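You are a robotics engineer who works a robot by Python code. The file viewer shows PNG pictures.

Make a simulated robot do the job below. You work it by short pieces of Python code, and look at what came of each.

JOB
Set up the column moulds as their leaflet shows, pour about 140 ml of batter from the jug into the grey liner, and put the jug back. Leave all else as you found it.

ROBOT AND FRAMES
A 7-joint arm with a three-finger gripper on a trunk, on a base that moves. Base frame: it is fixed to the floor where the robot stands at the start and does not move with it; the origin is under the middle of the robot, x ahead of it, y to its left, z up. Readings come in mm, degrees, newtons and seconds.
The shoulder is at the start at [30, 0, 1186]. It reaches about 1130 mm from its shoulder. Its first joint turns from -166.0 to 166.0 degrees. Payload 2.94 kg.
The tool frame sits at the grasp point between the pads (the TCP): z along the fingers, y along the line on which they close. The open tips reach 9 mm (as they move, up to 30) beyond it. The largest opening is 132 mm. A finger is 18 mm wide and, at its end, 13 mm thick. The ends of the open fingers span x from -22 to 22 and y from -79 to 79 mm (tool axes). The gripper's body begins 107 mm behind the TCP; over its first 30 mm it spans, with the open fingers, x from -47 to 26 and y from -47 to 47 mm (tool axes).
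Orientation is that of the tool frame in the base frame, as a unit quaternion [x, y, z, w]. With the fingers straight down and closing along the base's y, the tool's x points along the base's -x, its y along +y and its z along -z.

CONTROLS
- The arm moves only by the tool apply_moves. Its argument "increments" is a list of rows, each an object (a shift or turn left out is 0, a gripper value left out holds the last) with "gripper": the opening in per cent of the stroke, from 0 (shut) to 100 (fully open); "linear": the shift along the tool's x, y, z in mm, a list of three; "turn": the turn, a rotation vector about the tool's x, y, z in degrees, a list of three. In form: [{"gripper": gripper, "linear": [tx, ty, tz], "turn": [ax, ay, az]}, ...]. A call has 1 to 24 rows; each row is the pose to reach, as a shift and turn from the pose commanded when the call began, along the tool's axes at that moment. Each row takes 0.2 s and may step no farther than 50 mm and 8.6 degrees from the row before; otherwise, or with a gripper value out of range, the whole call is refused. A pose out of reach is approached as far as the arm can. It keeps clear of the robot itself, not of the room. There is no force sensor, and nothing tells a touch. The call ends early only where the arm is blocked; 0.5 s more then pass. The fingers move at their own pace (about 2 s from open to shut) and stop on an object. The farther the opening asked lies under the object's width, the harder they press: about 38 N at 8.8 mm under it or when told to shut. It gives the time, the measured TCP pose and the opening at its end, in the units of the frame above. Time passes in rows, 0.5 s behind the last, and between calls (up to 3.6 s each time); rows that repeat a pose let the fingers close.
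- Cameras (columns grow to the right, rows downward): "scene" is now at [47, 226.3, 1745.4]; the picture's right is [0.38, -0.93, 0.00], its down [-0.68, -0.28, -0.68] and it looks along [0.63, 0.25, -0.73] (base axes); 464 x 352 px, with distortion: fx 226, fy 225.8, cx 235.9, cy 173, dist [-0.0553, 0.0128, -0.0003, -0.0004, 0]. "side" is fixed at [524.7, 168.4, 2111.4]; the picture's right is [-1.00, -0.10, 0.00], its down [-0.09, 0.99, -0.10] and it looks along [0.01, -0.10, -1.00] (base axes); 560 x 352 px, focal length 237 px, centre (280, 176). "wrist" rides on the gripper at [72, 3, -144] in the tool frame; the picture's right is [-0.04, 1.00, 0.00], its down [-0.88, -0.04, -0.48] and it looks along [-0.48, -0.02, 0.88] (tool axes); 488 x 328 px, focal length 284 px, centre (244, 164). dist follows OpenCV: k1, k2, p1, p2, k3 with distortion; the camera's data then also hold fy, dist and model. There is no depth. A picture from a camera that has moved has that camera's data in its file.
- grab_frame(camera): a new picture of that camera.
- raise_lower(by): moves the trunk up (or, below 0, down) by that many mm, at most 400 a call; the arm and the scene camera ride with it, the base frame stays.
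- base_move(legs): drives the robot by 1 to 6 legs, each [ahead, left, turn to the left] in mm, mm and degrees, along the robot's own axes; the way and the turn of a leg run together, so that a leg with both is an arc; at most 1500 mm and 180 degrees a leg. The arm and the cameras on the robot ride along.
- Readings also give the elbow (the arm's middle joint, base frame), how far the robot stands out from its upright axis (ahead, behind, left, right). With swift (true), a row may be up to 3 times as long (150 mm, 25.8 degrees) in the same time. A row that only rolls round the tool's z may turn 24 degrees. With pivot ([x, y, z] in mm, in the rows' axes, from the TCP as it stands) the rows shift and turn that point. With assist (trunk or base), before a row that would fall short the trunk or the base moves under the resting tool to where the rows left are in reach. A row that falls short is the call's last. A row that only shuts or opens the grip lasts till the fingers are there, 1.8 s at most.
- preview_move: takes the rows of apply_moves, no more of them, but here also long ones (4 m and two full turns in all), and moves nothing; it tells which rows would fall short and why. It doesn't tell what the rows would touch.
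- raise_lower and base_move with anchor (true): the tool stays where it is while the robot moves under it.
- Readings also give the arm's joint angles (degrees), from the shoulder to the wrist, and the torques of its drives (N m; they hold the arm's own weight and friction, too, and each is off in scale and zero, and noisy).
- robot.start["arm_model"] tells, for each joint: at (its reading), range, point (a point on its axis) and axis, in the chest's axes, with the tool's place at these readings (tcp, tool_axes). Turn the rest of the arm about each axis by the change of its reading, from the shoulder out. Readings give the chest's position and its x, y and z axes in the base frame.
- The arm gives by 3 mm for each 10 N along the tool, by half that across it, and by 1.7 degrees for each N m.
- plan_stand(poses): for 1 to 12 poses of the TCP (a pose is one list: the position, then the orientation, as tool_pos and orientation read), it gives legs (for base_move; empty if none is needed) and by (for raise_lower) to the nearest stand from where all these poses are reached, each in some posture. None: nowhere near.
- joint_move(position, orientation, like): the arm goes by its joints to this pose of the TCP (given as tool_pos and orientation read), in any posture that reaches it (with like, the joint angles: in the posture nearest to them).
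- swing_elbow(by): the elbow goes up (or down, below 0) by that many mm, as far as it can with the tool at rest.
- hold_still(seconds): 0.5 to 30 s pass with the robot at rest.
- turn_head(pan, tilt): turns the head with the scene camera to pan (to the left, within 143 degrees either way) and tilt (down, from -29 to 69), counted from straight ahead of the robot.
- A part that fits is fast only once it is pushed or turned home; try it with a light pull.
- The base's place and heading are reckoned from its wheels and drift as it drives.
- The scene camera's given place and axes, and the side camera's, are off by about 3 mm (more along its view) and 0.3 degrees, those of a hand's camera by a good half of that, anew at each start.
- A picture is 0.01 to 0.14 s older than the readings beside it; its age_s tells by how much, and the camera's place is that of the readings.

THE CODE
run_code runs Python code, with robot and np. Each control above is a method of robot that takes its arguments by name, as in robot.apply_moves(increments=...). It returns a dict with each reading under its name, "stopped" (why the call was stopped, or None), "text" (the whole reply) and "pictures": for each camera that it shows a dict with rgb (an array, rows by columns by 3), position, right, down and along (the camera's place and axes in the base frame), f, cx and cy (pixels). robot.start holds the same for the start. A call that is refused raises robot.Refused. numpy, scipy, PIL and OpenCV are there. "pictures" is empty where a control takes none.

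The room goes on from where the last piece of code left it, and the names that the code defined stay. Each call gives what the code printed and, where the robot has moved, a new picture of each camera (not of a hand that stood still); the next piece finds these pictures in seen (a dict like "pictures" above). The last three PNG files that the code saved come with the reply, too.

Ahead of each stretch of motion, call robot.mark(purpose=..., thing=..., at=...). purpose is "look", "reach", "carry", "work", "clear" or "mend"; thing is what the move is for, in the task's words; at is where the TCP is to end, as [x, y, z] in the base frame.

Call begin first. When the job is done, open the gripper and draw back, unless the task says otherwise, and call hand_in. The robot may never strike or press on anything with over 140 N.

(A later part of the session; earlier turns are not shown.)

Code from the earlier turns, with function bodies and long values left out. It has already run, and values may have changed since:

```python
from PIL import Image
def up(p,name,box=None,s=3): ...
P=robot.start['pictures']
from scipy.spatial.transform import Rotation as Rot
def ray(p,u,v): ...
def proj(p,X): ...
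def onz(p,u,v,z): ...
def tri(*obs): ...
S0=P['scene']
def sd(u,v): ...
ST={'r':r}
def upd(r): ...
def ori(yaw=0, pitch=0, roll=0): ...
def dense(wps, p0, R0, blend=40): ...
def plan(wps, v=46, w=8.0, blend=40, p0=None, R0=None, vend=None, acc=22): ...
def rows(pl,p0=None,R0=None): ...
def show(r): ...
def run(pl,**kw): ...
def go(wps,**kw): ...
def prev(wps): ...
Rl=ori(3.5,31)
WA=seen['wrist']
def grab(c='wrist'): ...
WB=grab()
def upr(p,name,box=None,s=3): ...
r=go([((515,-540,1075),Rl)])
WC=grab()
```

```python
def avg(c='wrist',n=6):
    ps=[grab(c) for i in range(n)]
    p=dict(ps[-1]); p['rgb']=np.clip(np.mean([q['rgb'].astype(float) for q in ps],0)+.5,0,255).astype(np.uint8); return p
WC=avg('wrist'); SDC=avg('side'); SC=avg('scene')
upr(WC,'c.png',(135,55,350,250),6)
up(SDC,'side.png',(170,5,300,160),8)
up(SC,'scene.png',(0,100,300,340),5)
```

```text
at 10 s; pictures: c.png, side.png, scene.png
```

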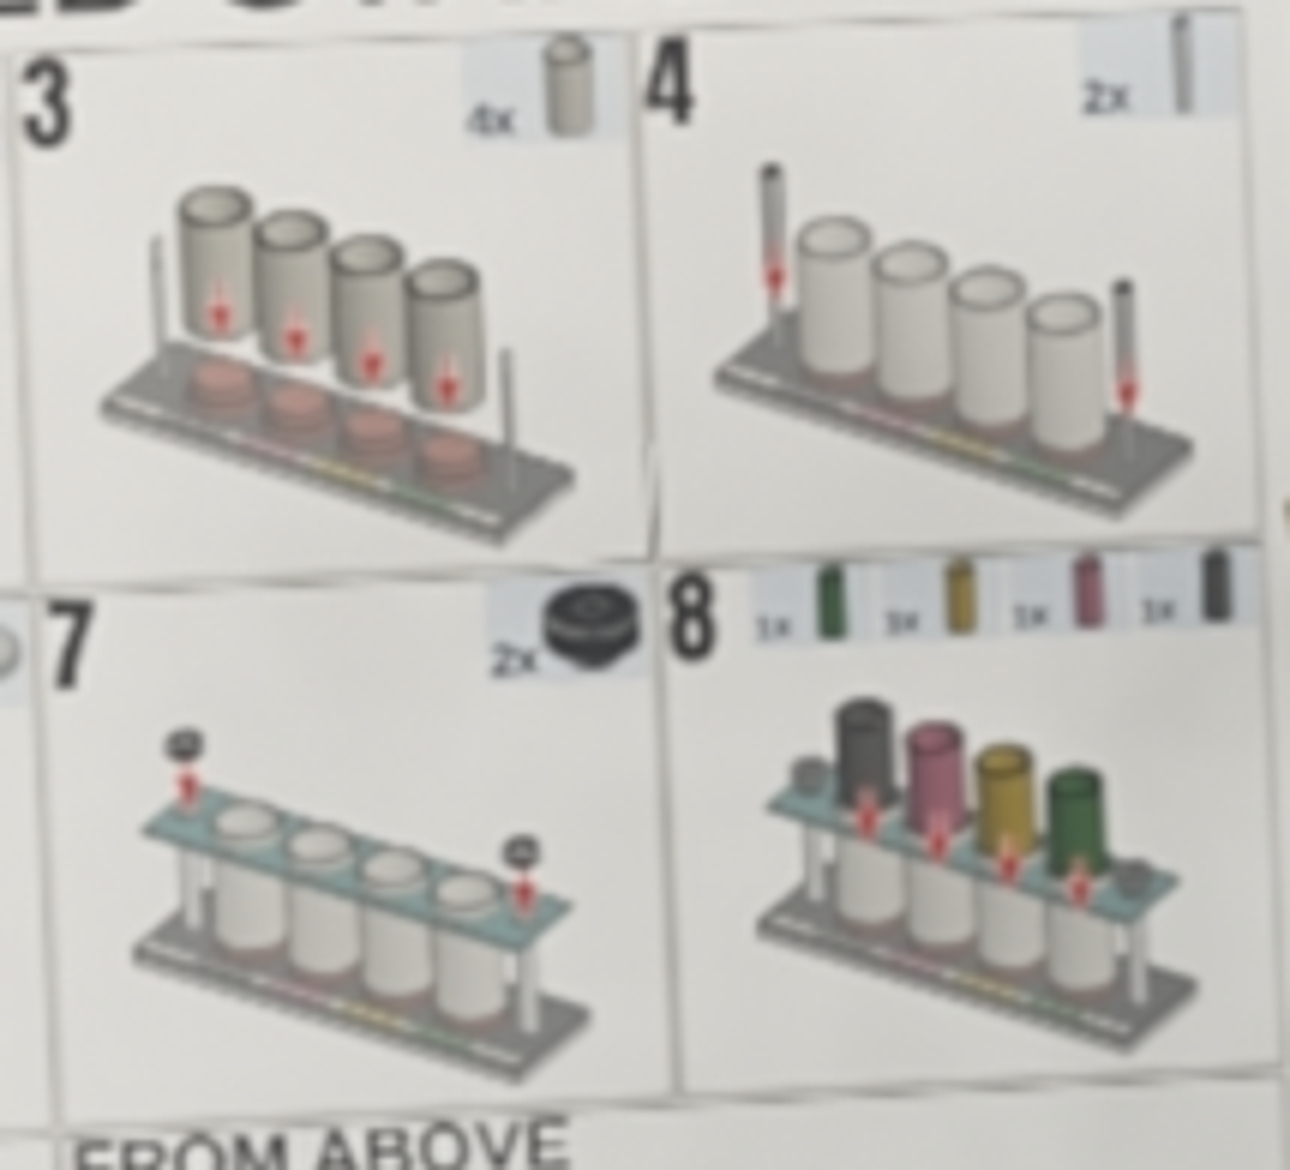

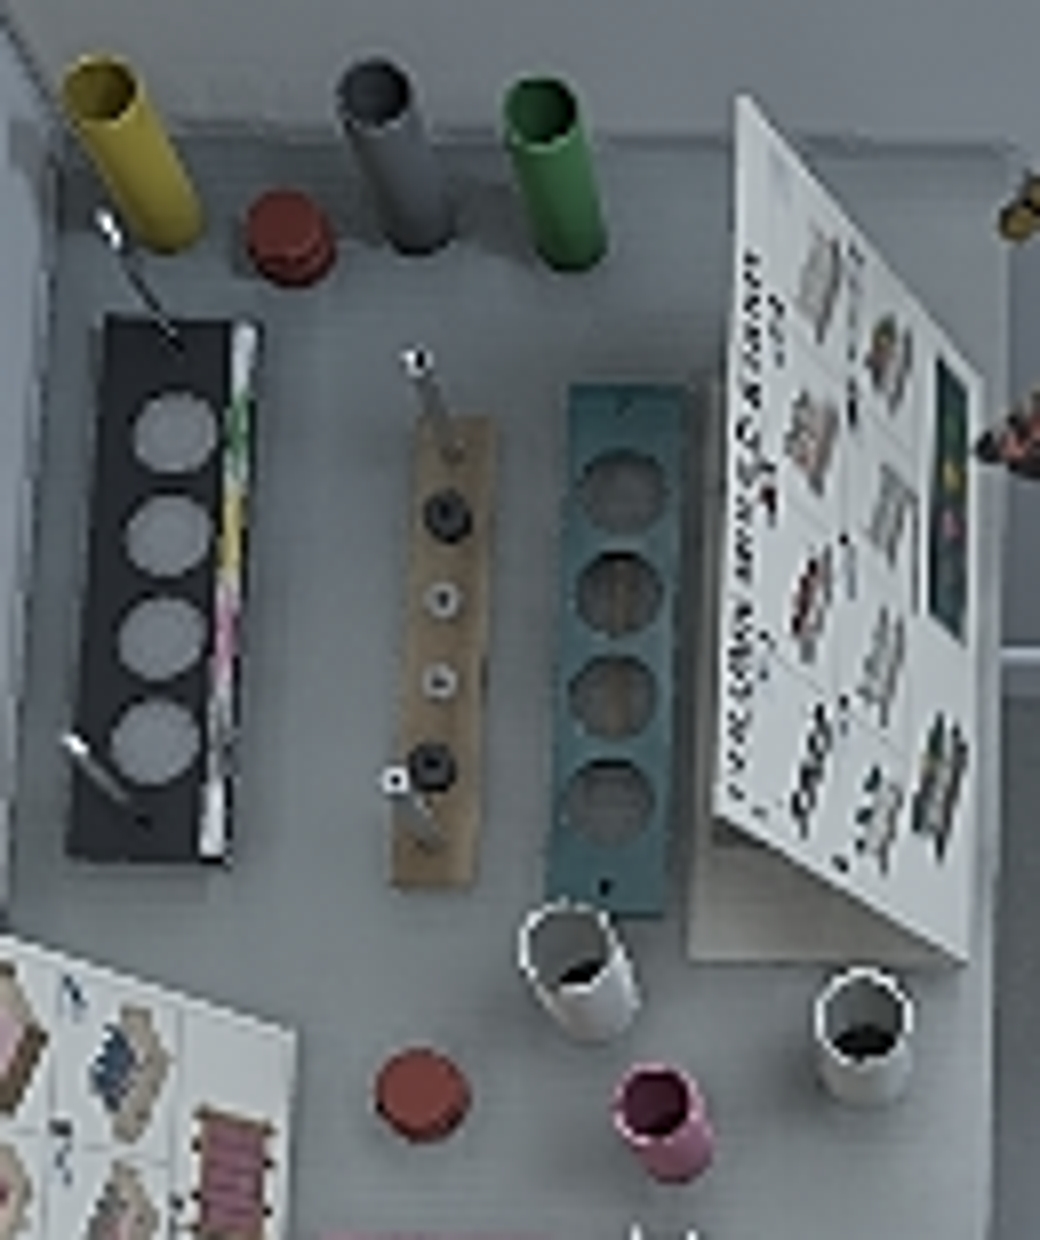

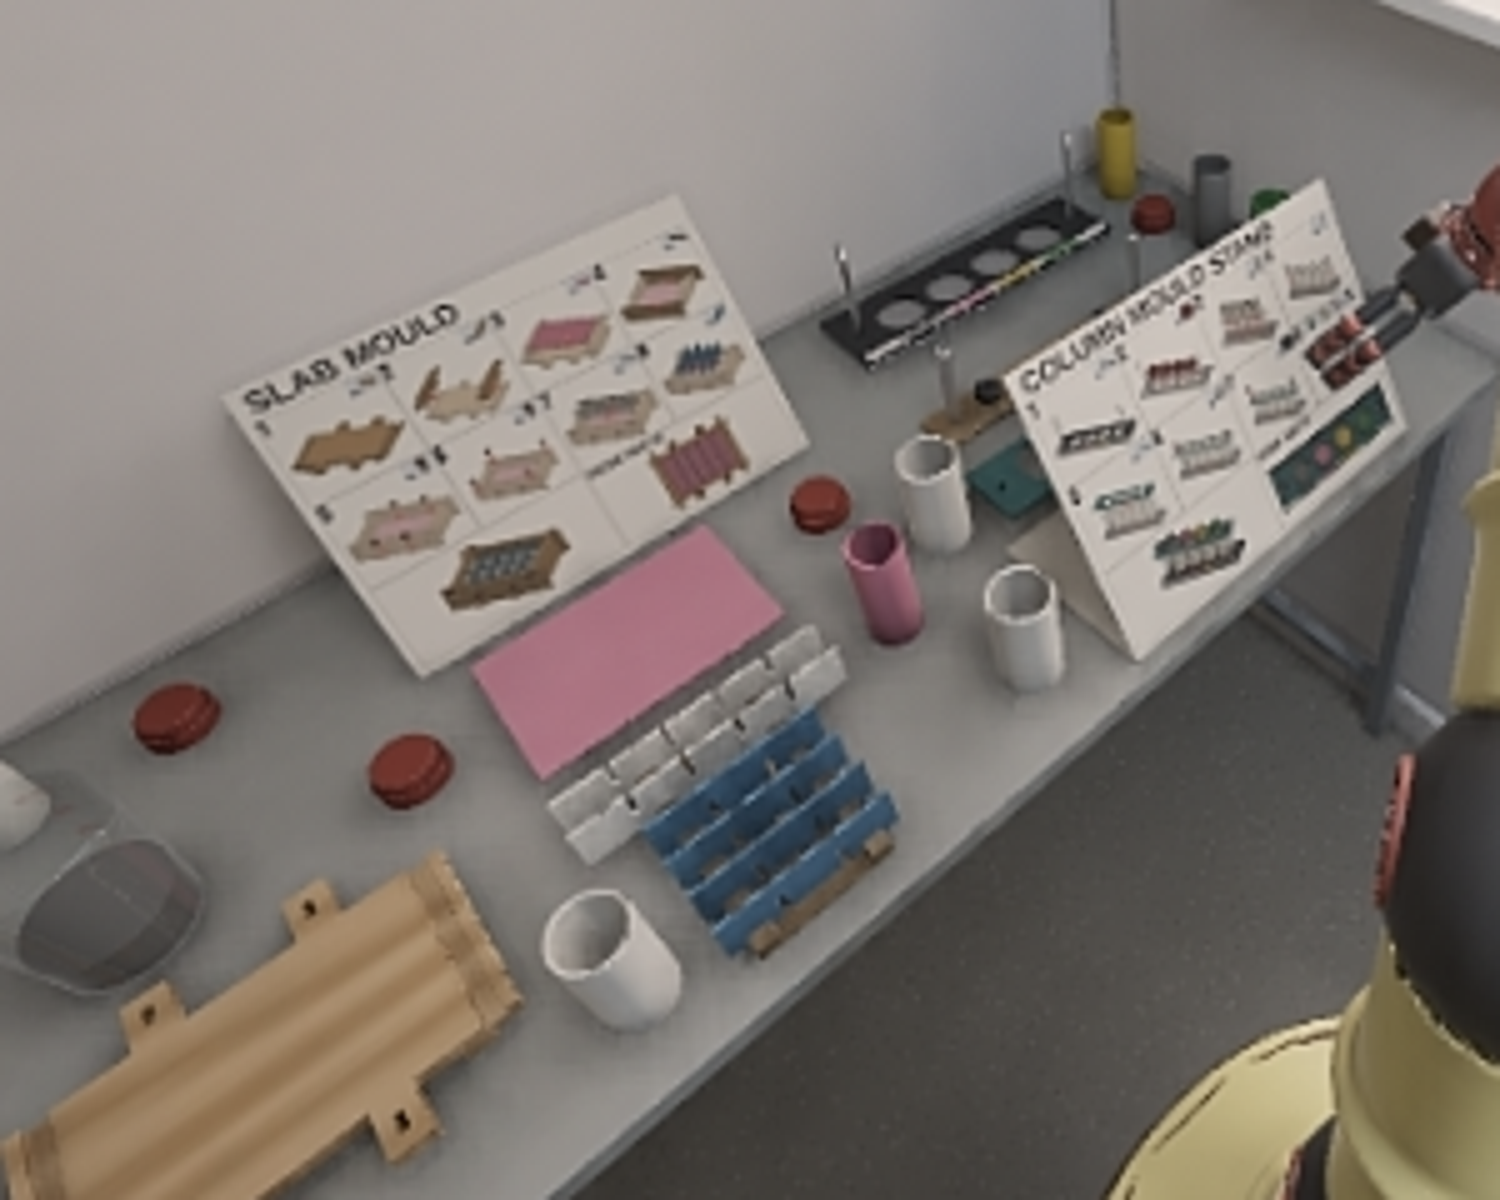

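```python
up(SDC,'side.png',(270,0,560,260),5)
up(SC,'scene.png',(180,40,464,352),4)
def s8(u,v): return (SDC,170+u/8,5+v/8)
def c5(u,v): return (SC,u/5,100+v/5)
for nm,a,b in [('tube1top',(573,947),(927,459)),('tube2top',(863,1018),(1020,594)),('pinktop',(657,1103),(873,543)),('plug',(421,1092),(820,495)),('plugR',(287,228),(1154,208)),
 ('yellow',(100,92),(1116,116)),('grey',(375,92),(1212,164)),('green',(540,112),(1270,198)),('spacerL',(394,779),(943,352)),('spacerR',(414,360),(1134,239)),('rodL',(70,740),(841,247)),('rodR',(104,217),(1066,133)),
 ('holeL',(155,741),(900,315)),('holeR',(175,431),(1038,238)),('platehole',(605,886),(1002,486)),('standBL',(66,858),(821,321)),('nut',(431,765),(988,388))]:
    print(nm,*tri(s8(*a),c5(*b)))
for uv in [(177,24),(171,110),(160,260),(153,347),(296,23),(293,180),(289,351)]: print(uv,onz(SDC,*uv,845))
print('wallfoot',onz(SDC,300,87,0),onz(SDC,440,91,0))
```

```text
tube1top [ 751.5 -186.7  958.3] [1.3, 1.3]
tube2top [ 567.  -161.4  952.3] [0.6, 0.6]
pinktop [687.1 -90.9 969.3] [1.0, 1.0]
plug [ 857.6 -107.   873.8] [0.9, 0.9]
plugR [1025.5 -710.4  868.6] [0.2, 0.2]
yellow [1118.5 -723.4  966.9] [0.7, 0.7]
grey [ 940.6 -738.4  967.7] [0.5, 0.5]
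green [ 831.3 -732.6  971.8] [0.5, 0.5]
spacerL [ 877.1 -285.9  954. ] [1.1, 1.1]
spacerR [ 898.3 -569.1  952.4] [0.8, 0.8]
rodL [1065.  -276.7  994.4] [0.2, 0.2]
rodR [1090.1 -617.8  994.8] [0.4, 0.4]
holeL [1072.9 -334.5  857.9] [1.5, 1.5]
holeR [1088.7 -559.1  857.8] [1.0, 1.0]
platehole [ 753.9 -262.7  859.5] [0.3, 0.3]
standBL [1118.6 -247.8  865.6] [2.2, 2.2]
nut [ 879.  -332.7  869.2] [0.1, 0.1]
(177, 24) [1206.9 -768.7  845. ]
(171, 110) [1170.  -261.3  845. ]
(160, 260) [1114.5  541.   845. ]
(153, 347) [1088.4  964.3  845. ]
(296, 23) [ 529.1 -839.8  845. ]
(293, 180) [465.   60.4 845. ]
(289, 351) [407.6 918.  845. ]
wallfoot [ 438.5 -881.1    0. ] [-857.4 -966.4    0. ]
at 10 s; pictures: side.png, scene.png
```

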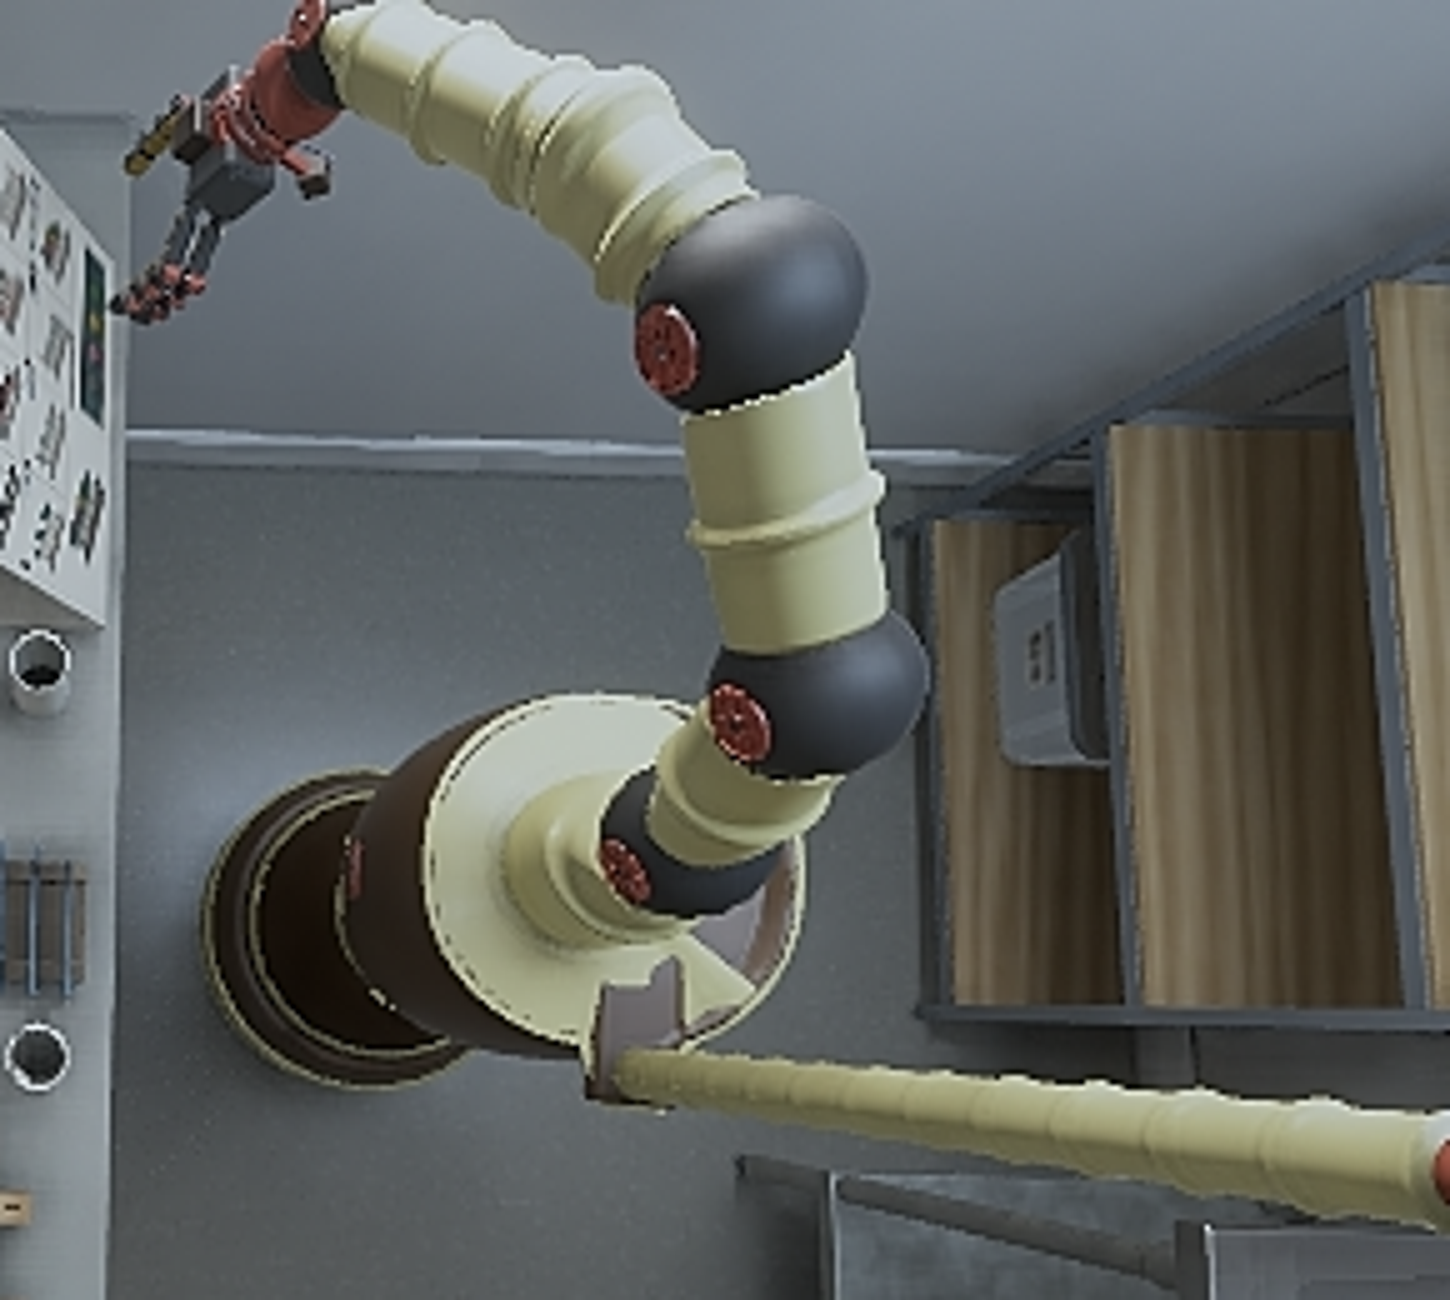

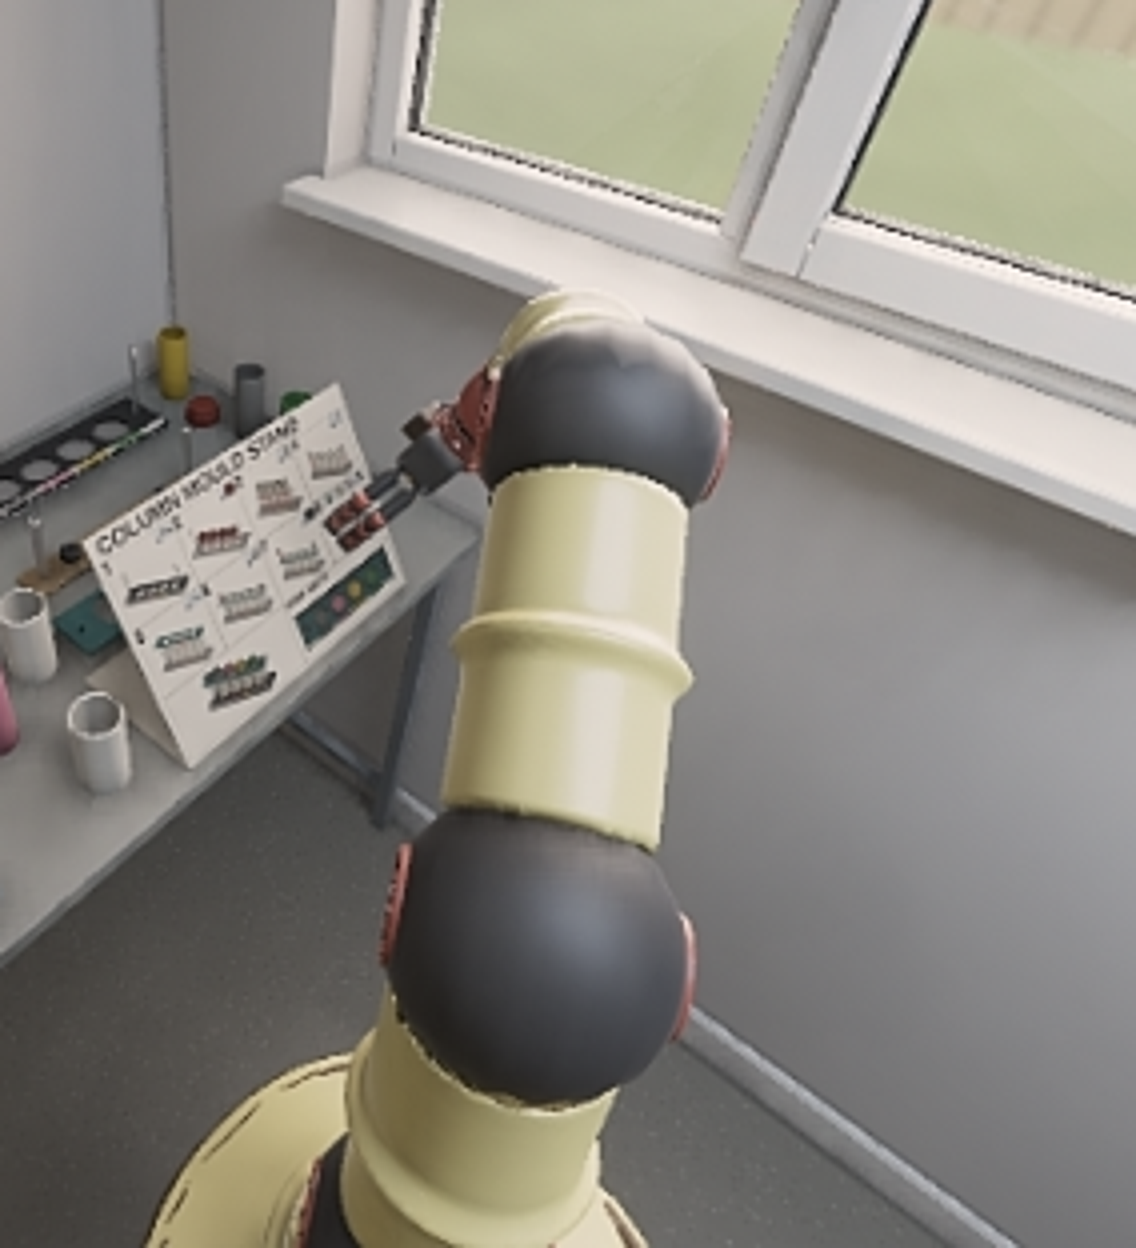

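```python
def toolcam(p,r=None):
    r=r or ST['r']; R=Rot.from_quat(r['orientation']).inv(); q=dict(p)
    q['position']=R.apply(np.array(p['position'])-np.array(r['tool_pos']))
    for k in('right','down','along'): q[k]=R.apply(p[k])
    return q
TC=toolcam(WC); 
np.set_printoptions(precision=3)
print({k:TC[k] for k in('position','right','down','along')})
np.set_printoptions(precision=1)
def ony(p,u,v,y):
    o,d=ray(p,u,v); return o+d*(y-o[1])/d[1]
im=WC['rgb']
up(WC,'f1.png',(0,120,160,328),6); up(WC,'f2.png',(330,90,488,328),5)
for y in(-800,-820,-860): print('sill',ony(SC,250.75,86.25,y),ony(SC,250.75,91,y),ony(SC,420,140,y-40))
def s3(u,v): return (S0,u/3,v/3)
for nm,a,b in [('fartube',(148,1120),(720,399)),('plugD',(193,986),(785,450)),('plugC',(358,882),(834,543))]:
    print(nm,*tri(sd(*a),s3(*b)))
print('neartube',*tri(sd(589,846),c5(592,935)))
up(SDC,'side.png',(150,200,300,300),8)
```

```text
{'position': array([  71.338,    1.719, -143.901]), 'right': array([-0.046,  0.999,  0.003]), 'down': array([-0.879, -0.039, -0.476]), 'along': array([-0.475, -0.024,  0.88 ])}
sill [ 944.1 -800.  1254.3] [ 942.5 -800.  1226.6] [  88.7 -840.  1297.3]
sill [ 963.6 -820.  1243.6] [ 961.9 -820.  1215.2] [  89.8 -860.  1287.8]
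sill [1002.6 -860.  1222.1] [1000.9 -860.  1192.5] [  91.9 -900.  1269. ]
fartube [1014.9  592.4  960.8] [1.4, 1.4]
plugD [1017.3  456.4  875.8] [0.6, 0.6]
plugC [824.7 307.3 872.9] [0.3, 0.3]
neartube [532.  231.1 948. ] [1.6, 1.6]
at 10 s; pictures: f1.png, f2.png, side.png
```

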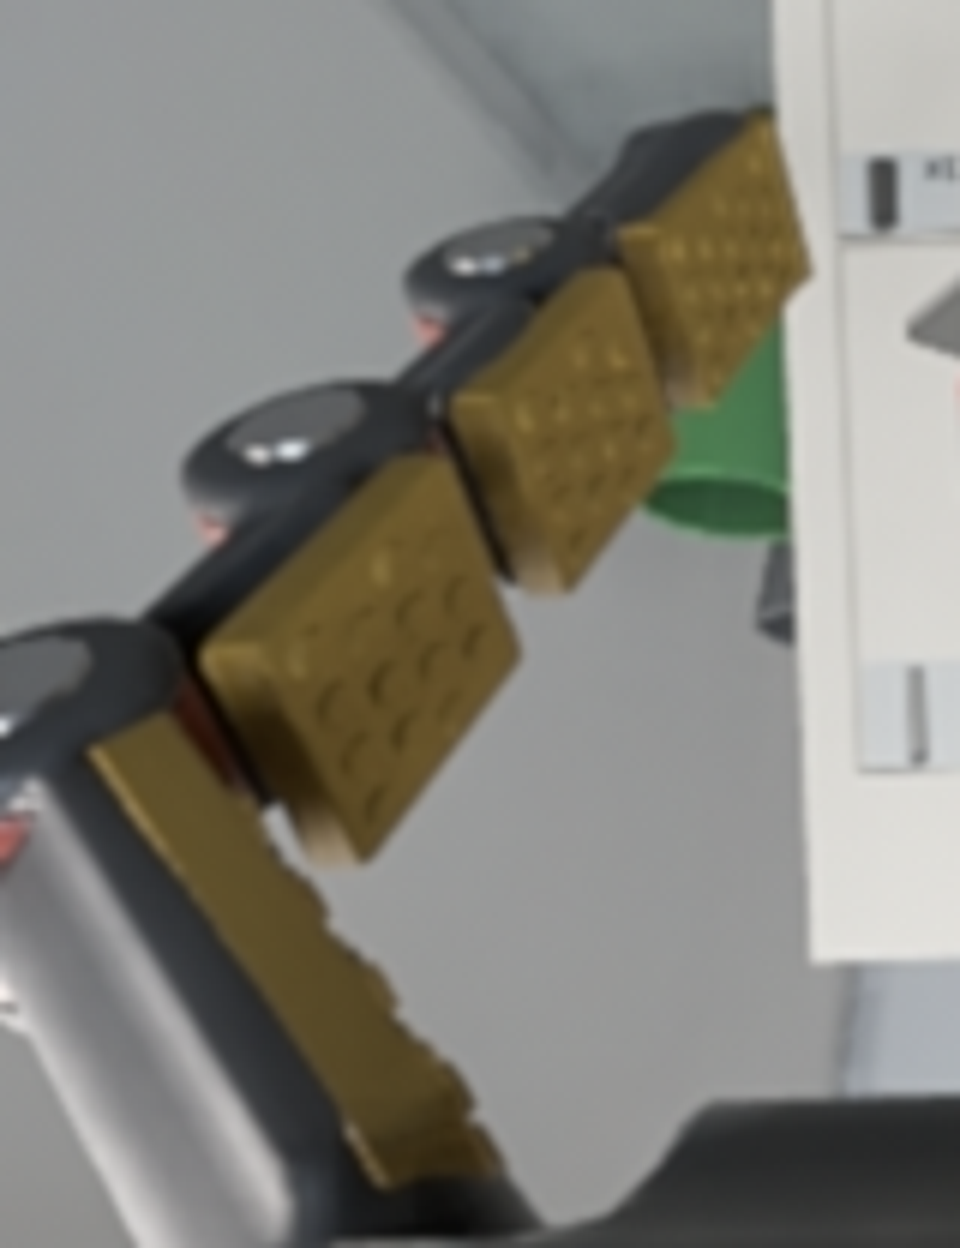

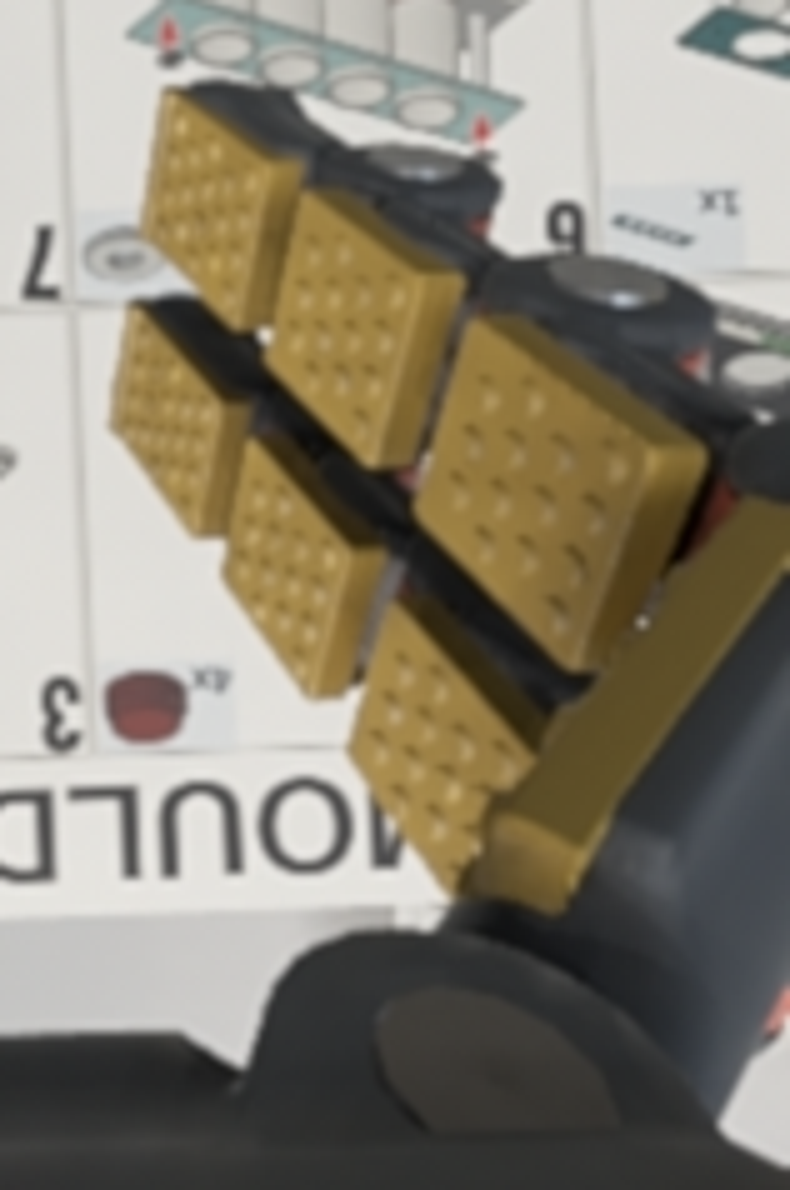

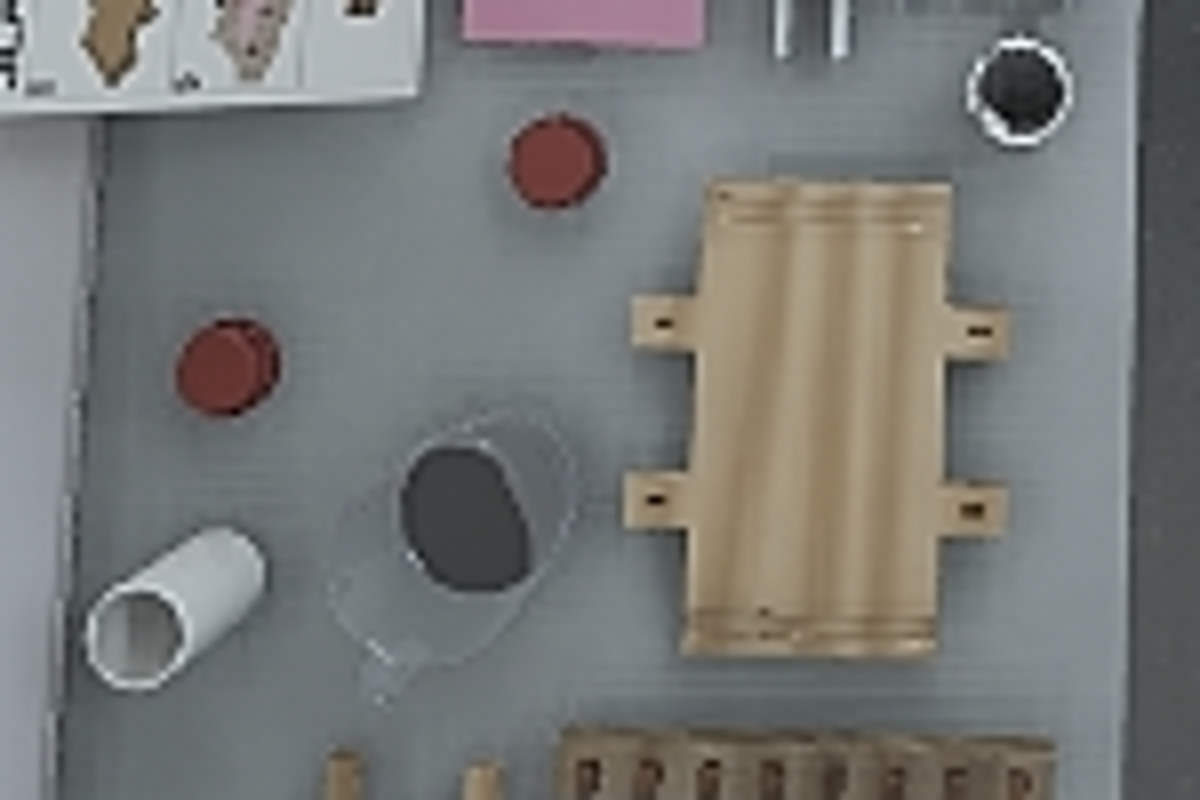

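```python
np.set_printoptions(precision=3)
T0=toolcam(P['wrist'],robot.start); print({k:T0[k] for k in('position','right','down','along')})
rr=robot.grab_frame(camera='wrist'); print(rr['text']); print(rr.keys())
T1=toolcam(rr['pictures']['wrist'],rr) if 'tool_pos' in rr else None
if T1: print({k:T1[k] for k in('position','right','down','along')})
np.set_printoptions(precision=1)
for T in (T0,TC):
  print()
  for uv in [(772,118),(812,272),(712,405),(665,255),(520,655),(365,862),(275,665)]: print('single',ony(T,uv[0]/6,120+uv[1]/6,-65.9))
  for uv in [(166,92),(140,232),(232,328),(268,175),(130,305),(110,425),(197,535),(415,515),(570,668),(650,458)]: print('pair',ony(T,330+uv[0]/5,90+uv[1]/5,65.9))
```

```text
{'position': array([  71.391,    2.009, -145.662]), 'right': array([-0.042,  0.999, -0.001]), 'down': array([-0.878, -0.038, -0.477]), 'along': array([-0.477, -0.02 ,  0.879])}
taken
dict_keys(['stopped', 'text', 'taken', 'pictures'])

single [  9.7 -65.9   2.1]
single [ -6.9 -65.9   2.2]
single [ -6.2 -65.9 -22.9]
single [  8.6 -65.9 -23.1]
single [ -4.9 -65.9 -56. ]
single [ -4.5 -65.9 -74.4]
single [ 10.3 -65.9 -74. ]
pair [20.9 65.9  6.6]
pair [ 3.8 65.9  7.5]
pair [  4.3  65.9 -18.4]
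pair [ 21.   65.9 -19.4]
pair [-5.4 65.9  7. ]
pair [-22.2  65.9   7.2]
pair [-20.   65.9 -19.9]
pair [  5.3  65.9 -53. ]
pair [  6.2  65.9 -72.3]
pair [ 22.7  65.9 -72.3]

single [ 11.  -65.9   1.5]
single [ -5.3 -65.9   1.5]
single [ -4.7 -65.9 -23. ]
single [  9.8 -65.9 -23.2]
single [ -3.6 -65.9 -55.5]
single [ -3.3 -65.9 -73.6]
single [ 11.3 -65.9 -73.2]
pair [20.1 65.9 11.1]
pair [ 2.6 65.9 12.2]
pair [  3.2  65.9 -14.3]
pair [ 20.2  65.9 -15.4]
pair [-6.8 65.9 11.8]
pair [-24.   65.9  12.1]
pair [-21.5  65.9 -15.6]
pair [  4.3  65.9 -49.7]
pair [  5.3  65.9 -69.3]
pair [ 22.   65.9 -69.4]
at 10 s; pictures: none, as the robot has not moved
```

```python
np.set_printoptions(precision=3)
rA={'tool_pos':[420.5,150.5,1203.0],'orientation':[0.001,0.985,-0.001,0.173]}
rB={'tool_pos':[489.8,-351.8,1060.3],'orientation':[-0.029,0.963,0.011,0.267]}
for p,r_ in [(P['wrist'],robot.start),(WA,rA),(WB,rB),(WC,ST['r'])]:
    T=toolcam(p,r_); print(T['position'],T['right'],T['down'],T['along'], p['position'])
# tracked command from the three relative moves
def comp(c,m,t): # c commanded, m measured at call start, t target
    return (c[0]+c[1].apply(m[1].inv().apply(np.array(t[0])-m[0])), c[1]*m[1].inv()*t[1])
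def pose(r): return (np.array(r['tool_pos'],float),Rot.from_quat(r['orientation']))
m0=(np.array([244.1,434.7,1141.9]),Rot.from_quat([0,1,-.001,-.001]))
c=m0
for m,t,p,r_ in [(m0,((420,150,1200),ori(0,20)),WA,rA),(pose(rA),((487,-350,1061),Rl),WB,rB),(pose(rB),((515,-540,1075),Rl),WC,ST['r'])]:
    c=comp(c,m,t); T=toolcam(p,{'tool_pos':c[0],'orientation':c[1].as_quat()})
    print('cmd',c[0],'meas-cmd',pose(r_)[0]-c[0],np.degrees((pose(r_)[1]*c[1].inv()).as_rotvec()),'cam in cmd',T['position'],T['right'],T['along'])
CM=c
print(ST['r']['orientation'],type(ST['r']['orientation']))
np.set_printoptions(precision=1)
```

```text
[  71.391    2.009 -145.662] [-0.042  0.999 -0.001] [-0.878 -0.038 -0.477] [-0.477 -0.02   0.879] [ 173.   437.2 1288.1]
[  72.711   -0.249 -143.037] [-0.042  0.999 -0.   ] [-0.878 -0.037 -0.477] [-0.477 -0.02   0.879] [ 303.4  150.7 1312.7]
[  73.731    1.574 -144.049] [-0.042  0.999 -0.001] [-0.879 -0.037 -0.476] [-0.475 -0.019  0.88 ] [ 352.6 -359.2 1145.8]
[  71.338    1.719 -143.901] [-0.046  0.999  0.003] [-0.879 -0.039 -0.476] [-0.475 -0.024  0.88 ] [ 376.2 -546.  1160. ]
cmd [ 420.  150. 1200.] meas-cmd [0.5 0.5 3. ] [-0.093  0.077 -0.133] cam in cmd [  71.022    0.7   -145.783] [-0.043  0.999  0.002] [-0.475 -0.022  0.879]
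cmd [ 487.85  -350.113 1057.279] meas-cmd [ 1.95  -1.687  3.021] [ 0.233  0.094 -0.092] cam in cmd [  70.39    -0.363 -145.795] [-0.045  0.999 -0.003] [-0.474 -0.019  0.88 ]
cmd [ 513.328 -538.211 1072.786] meas-cmd [-1.728 -0.489  1.114] [ 0.254 -0.118  0.217] cam in cmd [  72.607    0.454 -145.599] [-0.045  0.999 -0.003] [-0.477 -0.019  0.879]
[-0.032, 0.963, 0.009, 0.269] <class 'list'>
at 10 s; pictures: none, as the robot has not moved
```

```python
MR=np.array([[-0.042,0.999,-0.001],[-0.878,-0.038,-0.477],[-0.476,-0.020,0.879]]).T   # columns right, down, along in tool axes
MROT=Rot.from_matrix(MR); MP=np.array([71.2,3.0,-144.])
def campose(p):
    Rc=Rot.from_matrix(np.stack([p['right'],p['down'],p['along']],1)); R=Rc*MROT.inv()
    return np.array(p['position'])-R.apply(MP),R
def sync(p=None):
    p=p or grab(); a,R=campose(p)
    print('sync: act-cmd',a-ST['p'],np.round(np.degrees((R*ST['R'].inv()).as_rotvec()),2),'act',a)
    ST['p'],ST['R']=a,R; return p
def run(pl,tol=12,**kw):
    nch=int(np.ceil(len(pl)/24)); sz=int(np.ceil(len(pl)/nch))
    for i in range(0,len(pl),sz):
        ch=pl[i:i+sz]
        r=robot.apply_moves(increments=rows(ch),**kw); show(r); ST['r']=r
        ST['p'],ST['R']=np.array(ch[-1][0],float),ch[-1][1]
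        e=np.linalg.norm(np.array(r['tool_pos'])-ST['p'])
        if r['stopped'] or e>tol:
            print('!! off by',e,r['text']); upd(r); raise RuntimeError('move fell short')
    return r
TY=3.95
def edge(y): return 465+(60.4-y)*np.tan(np.radians(TY))
def drive(y,gap=212,x=None,hd=TY,**kw):
    x=edge(y)-gap if x is None else x
    bx,by,h=ST['r']['robot x, y, heading']; th=np.radians(hd-h)
    d=Rot.from_euler('z',-(np.radians(h)+th/2)).apply([x-bx,y-by,0])/np.sinc(th/2/np.pi)
    r=upd(robot.base_move(legs=[[float(d[0]),float(d[1]),float(hd-h)]],**kw)); show(r); return r
robot.mark(purpose="reach", thing="red plug (far left)", at=[1017,456,885])
r=upd(robot.raise_lower(by=110)); show(r)
r=drive(200)
W1=sync(); upr(W1,'a.png')
```

```text
t 12.1 pos [512.5, -541.3, 1182.2] q [-0.03, 0.963, 0.008, 0.268] w 131.7 J [58.1, 19.6, 32.1, 72.4, 38.9, 46.8, -86.7] T [-2.91, -31.38, -24.8, -14.2, 1.07, 0.48, 0.04] elbow [175.8, -235.8, 1609.9] base [2.1, 0.3, -0.3] trunk [-360.0, 180.0]  
t 14.7 pos [795.4, -300.1, 1182.7] q [-0.064, 0.961, 0.017, 0.269] w 131.7 J [58.2, 19.6, 32.1, 72.4, 39.0, 46.9, -86.8] T [-4.23, -31.94, -24.53, -13.42, 0.98, 0.27, 0.12] elbow [440.5, -21.5, 1612.3] base [248.5, 206.7, 4.1] trunk [-360.0, 180.0]  
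sync: act-cmd [-0.4 -1.8  0.3] [0.2 0.  0. ] act [ 795.  -301.9 1183. ]
at 15 s; pictures: scene, wrist, side, a.png
```

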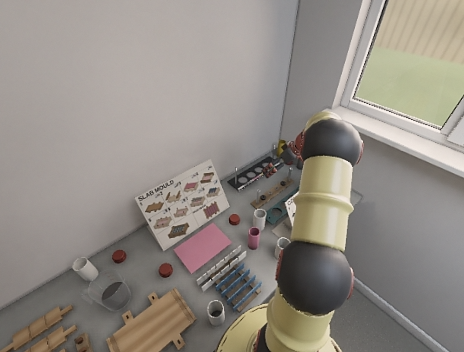

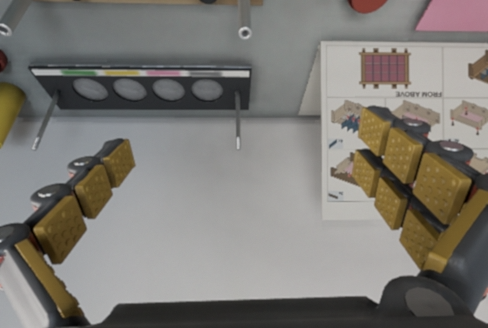

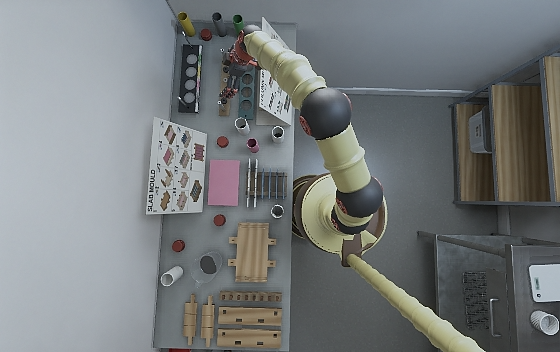

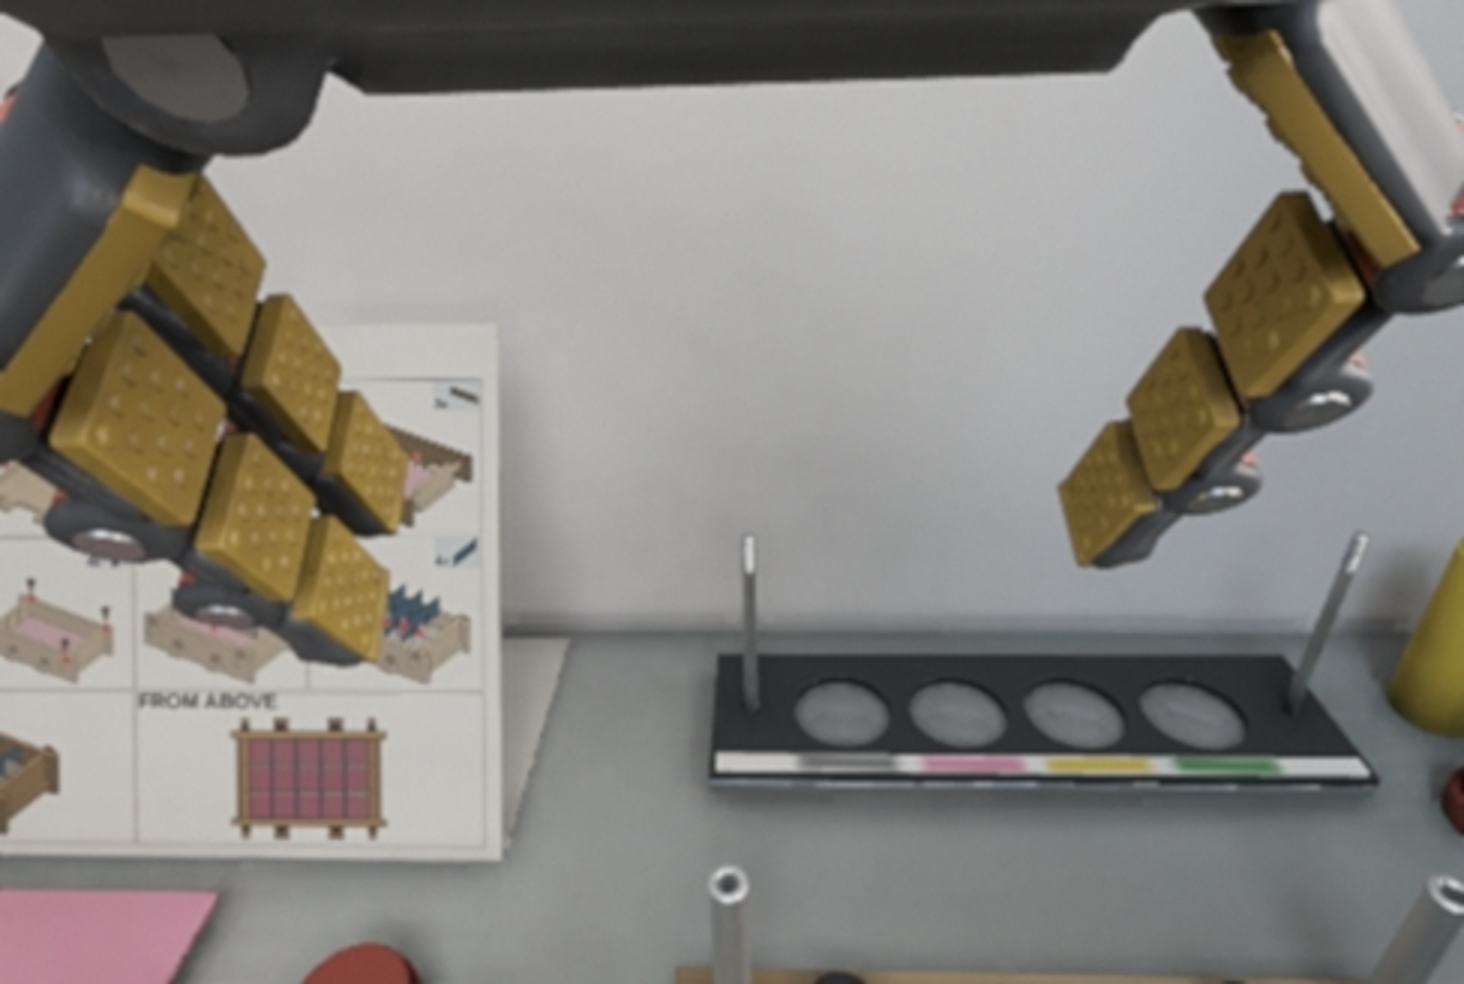

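```python
SL1=seen['scene']
wps=[((840,150,1170),ori(8,14),62),((930,410,1120),ori(10,0),62),((1015,456,1030),ori(10,0),62),((1017,456,965),ori(10,0),62)]
prev(wps+[((1017,456,880),ori(10,0))])
robot.mark(purpose="reach", thing="red plug (far left)", at=[1017,456,885])
go(wps)
W2=sync(avg('wrist',3)); up(W2,'a.png')
```

```text
every row is in reach
t 20.3 pos [1016.3, 457.2, 964.4] q [-0.085, 0.996, -0.002, 0.0] w 82.5 J [-14.8, 55.6, 18.9, 50.3, -0.2, 54.8, 9.2] T [-2.83, -41.33, -25.8, -13.34, 0.08, 0.25, -0.07] elbow [667.3, 336.4, 1440.0] base [248.2, 206.5, 4.1] trunk [-360.0, 180.0]  
sync: act-cmd [-0.4  0.7  1.6] [-0.3 -0.  -0.1] act [1016.6  456.7  966.6]
at 20 s; pictures: scene, wrist, side, a.png
```

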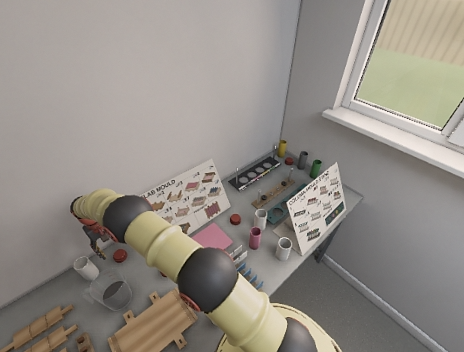

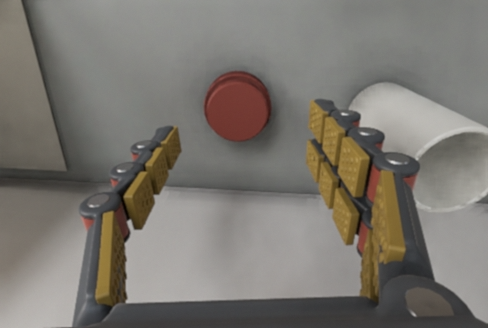

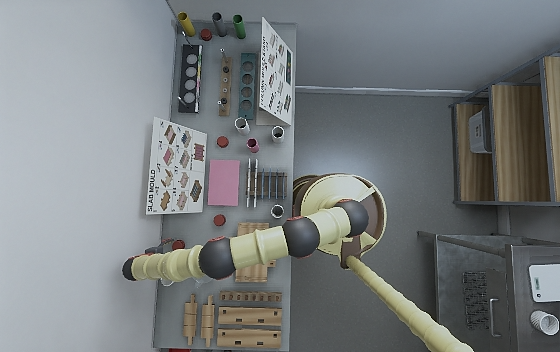

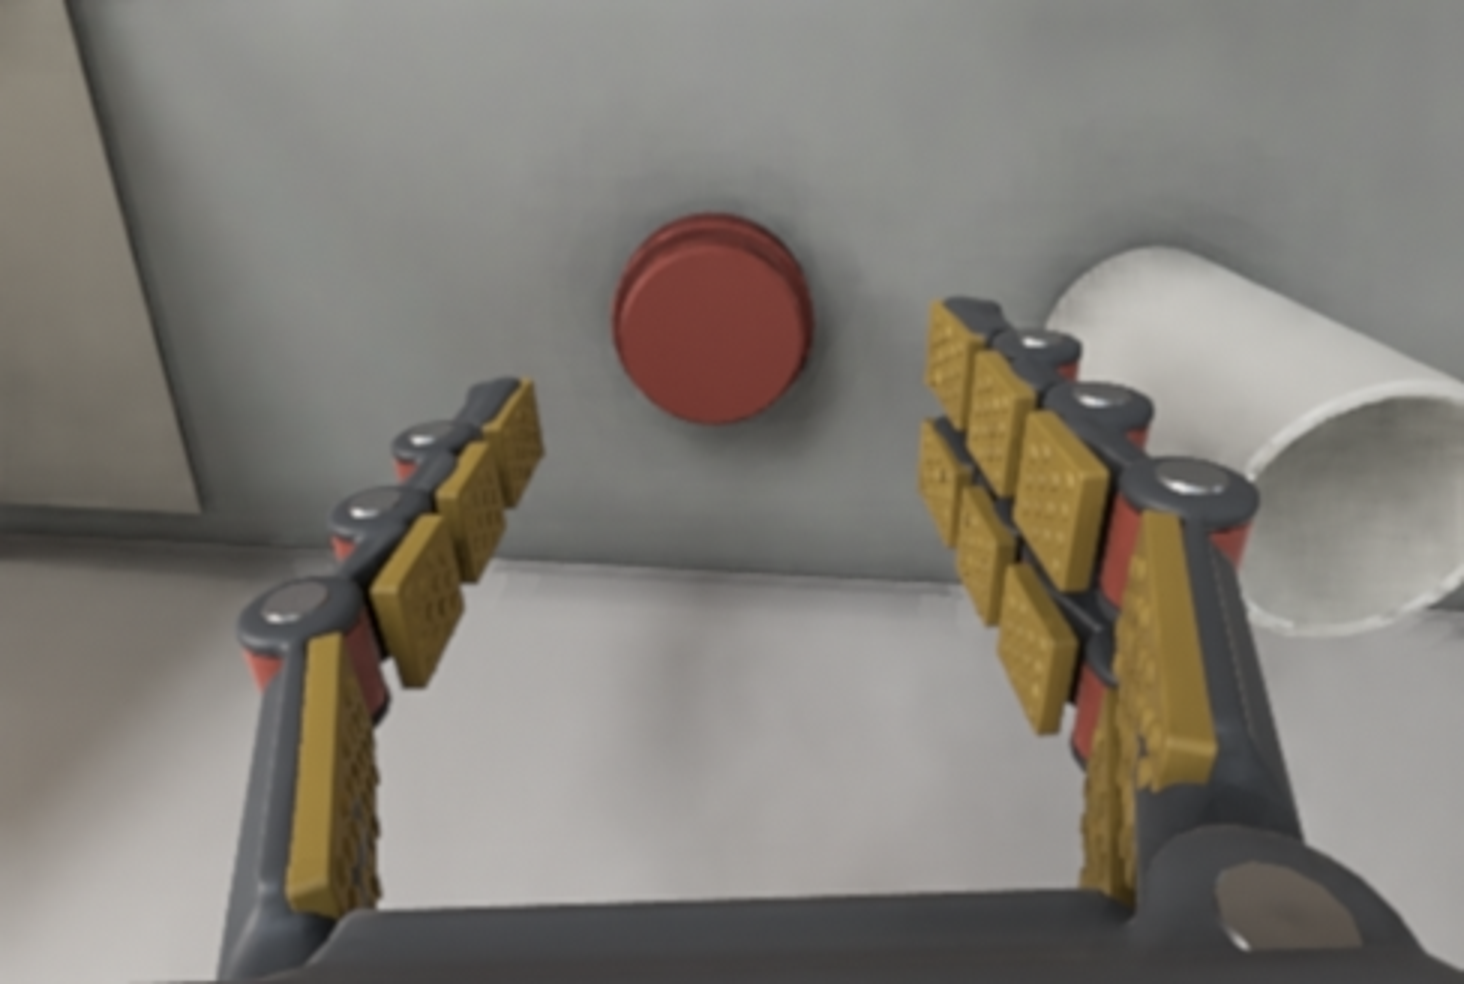

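```python
from scipy.optimize import least_squares
from scipy.ndimage import map_coordinates, gaussian_filter
from PIL import ImageDraw
def circ(c,r,a0=0,a1=360,n=60,R=None):
    a=np.radians(np.linspace(a0,a1,n)); X=np.stack([r*np.cos(a),r*np.sin(a),0*a],1)
    if R is not None: X=R.apply(X)
    return np.array(c,float)+X
def over(p,curves,name,box=None,s=5,pts=None,gain=1.0,gamma=1.0):
    box=box or (0,0,p['rgb'].shape[1],p['rgb'].shape[0])
    a=np.clip(255*(np.clip(p['rgb']*gain/255,0,1))**gamma,0,255).astype(np.uint8)
    im=Image.fromarray(a).crop(box); im=im.resize((int(im.width*s),int(im.height*s)),Image.BICUBIC); d=ImageDraw.Draw(im)
    cols=['lime','cyan','yellow','magenta','orange','white']
    for i,X in enumerate(curves):
        uv=(proj(p,X)-box[:2])*s
        for u,v in uv: d.ellipse([u-1,v-1,u+1,v+1],fill=cols[i%6])
    if pts is not None:
        for u,v in (np.array(pts)-box[:2])*s: d.ellipse([u-1.5,v-1.5,u+1.5,v+1.5],fill='red')
    im.save(name)
def chan(p,w):
    return p['rgb'].astype(float)@np.array(w,float)
def edges(p,X,img,sign=0,rng=4,thr=2.0):
    # subpixel edges along the normals of the projected curve X; sign>0: brighter outside (curve anticlockwise from above)
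    uv=proj(p,X); t=np.gradient(uv,axis=0); n=np.stack([-t[:,1],t[:,0]],1); n/=np.linalg.norm(n,axis=1)[:,None]
    s=np.arange(-rng,rng+.01,.1); pts=uv[:,None]+s[None,:,None]*n[:,None]
    im=gaussian_filter(img,0.5); pr=map_coordinates(im,[pts[...,1]-.5,pts[...,0]-.5],order=3,mode='nearest')
    g=np.gradient(pr,axis=1)*10; g=np.abs(g) if sign==0 else g*sign
    k=g.argmax(1); ok=(k>0)&(k<len(s)-1)&(g.max(1)>thr)&(uv[:,0]>2)&(uv[:,1]>2)&(uv[:,0]<img.shape[1]-2)&(uv[:,1]<img.shape[0]-2)
    return (uv+s[k][:,None]*n)[ok]
def backz(p,uv,z): return np.array([onz(p,u,v,z) for u,v in uv])
def fitc(p,c,r,arcs=((0,360),),w=(1,1,1),sign=0,rng=4,fixr=False,thr=2.0,img=None,it=3):
    c=np.array(c,float); img=chan(p,w) if img is None else img
    for i in range(it):
        E=np.vstack([edges(p,circ(c,r,a,b,max(int((b-a)/4),5)),img,sign,rng if i==0 else min(rng,2.0),thr) for a,b in arcs])
        B=backz(p,E,c[2])[:,:2]
        f=lambda x:np.linalg.norm(B-x[:2],axis=1)-(r if fixr else x[2])
        s=least_squares(f,[c[0],c[1],r],loss='soft_l1',f_scale=0.3); c[:2]=s.x[:2]; r=r if fixr else s.x[2]
    return c,float(r),E,float(np.std(s.fun))
np.set_printoptions(precision=2)
c0=onz(W2,238,111,872); print(c0)
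c,r_,E,e=fitc(W2,c0,26.5,arcs=((-60,80),),w=(1,-.5,-.5),sign=-1); print(c,r_,e)
over(W2,[circ(c0,26.5)],'a.png',(180,50,300,160),10,pts=E,gain=1.6)
T=toolcam(W2,{'tool_pos':ST['p'],'orientation':ST['R'].as_quat()})
for uv in [(533,381),(545,450)]: print('single',ony(T,uv[0]/3,uv[1]/3,-41.2))
for uv in [(931,303),(924,372),(922,422),(918,480)]: print('pair',ony(T,uv[0]/3,uv[1]/3,41.2))
up(SL1,'b.png',(50,230,170,330),9)
```

```text
[1022.96  451.93  872.  ]
[1024.17  451.51  872.  ] 27.36561011779816 0.17629888407686836
single [  8.61 -41.2   23.5 ]
single [ -7.68 -41.2   24.08]
pair [21.23 41.2  25.03]
pair [ 5.74 41.2  27.07]
pair [-5.23 41.2  25.66]
pair [-19.45  41.2   25.62]
at 20 s; pictures: a.png, b.png
```

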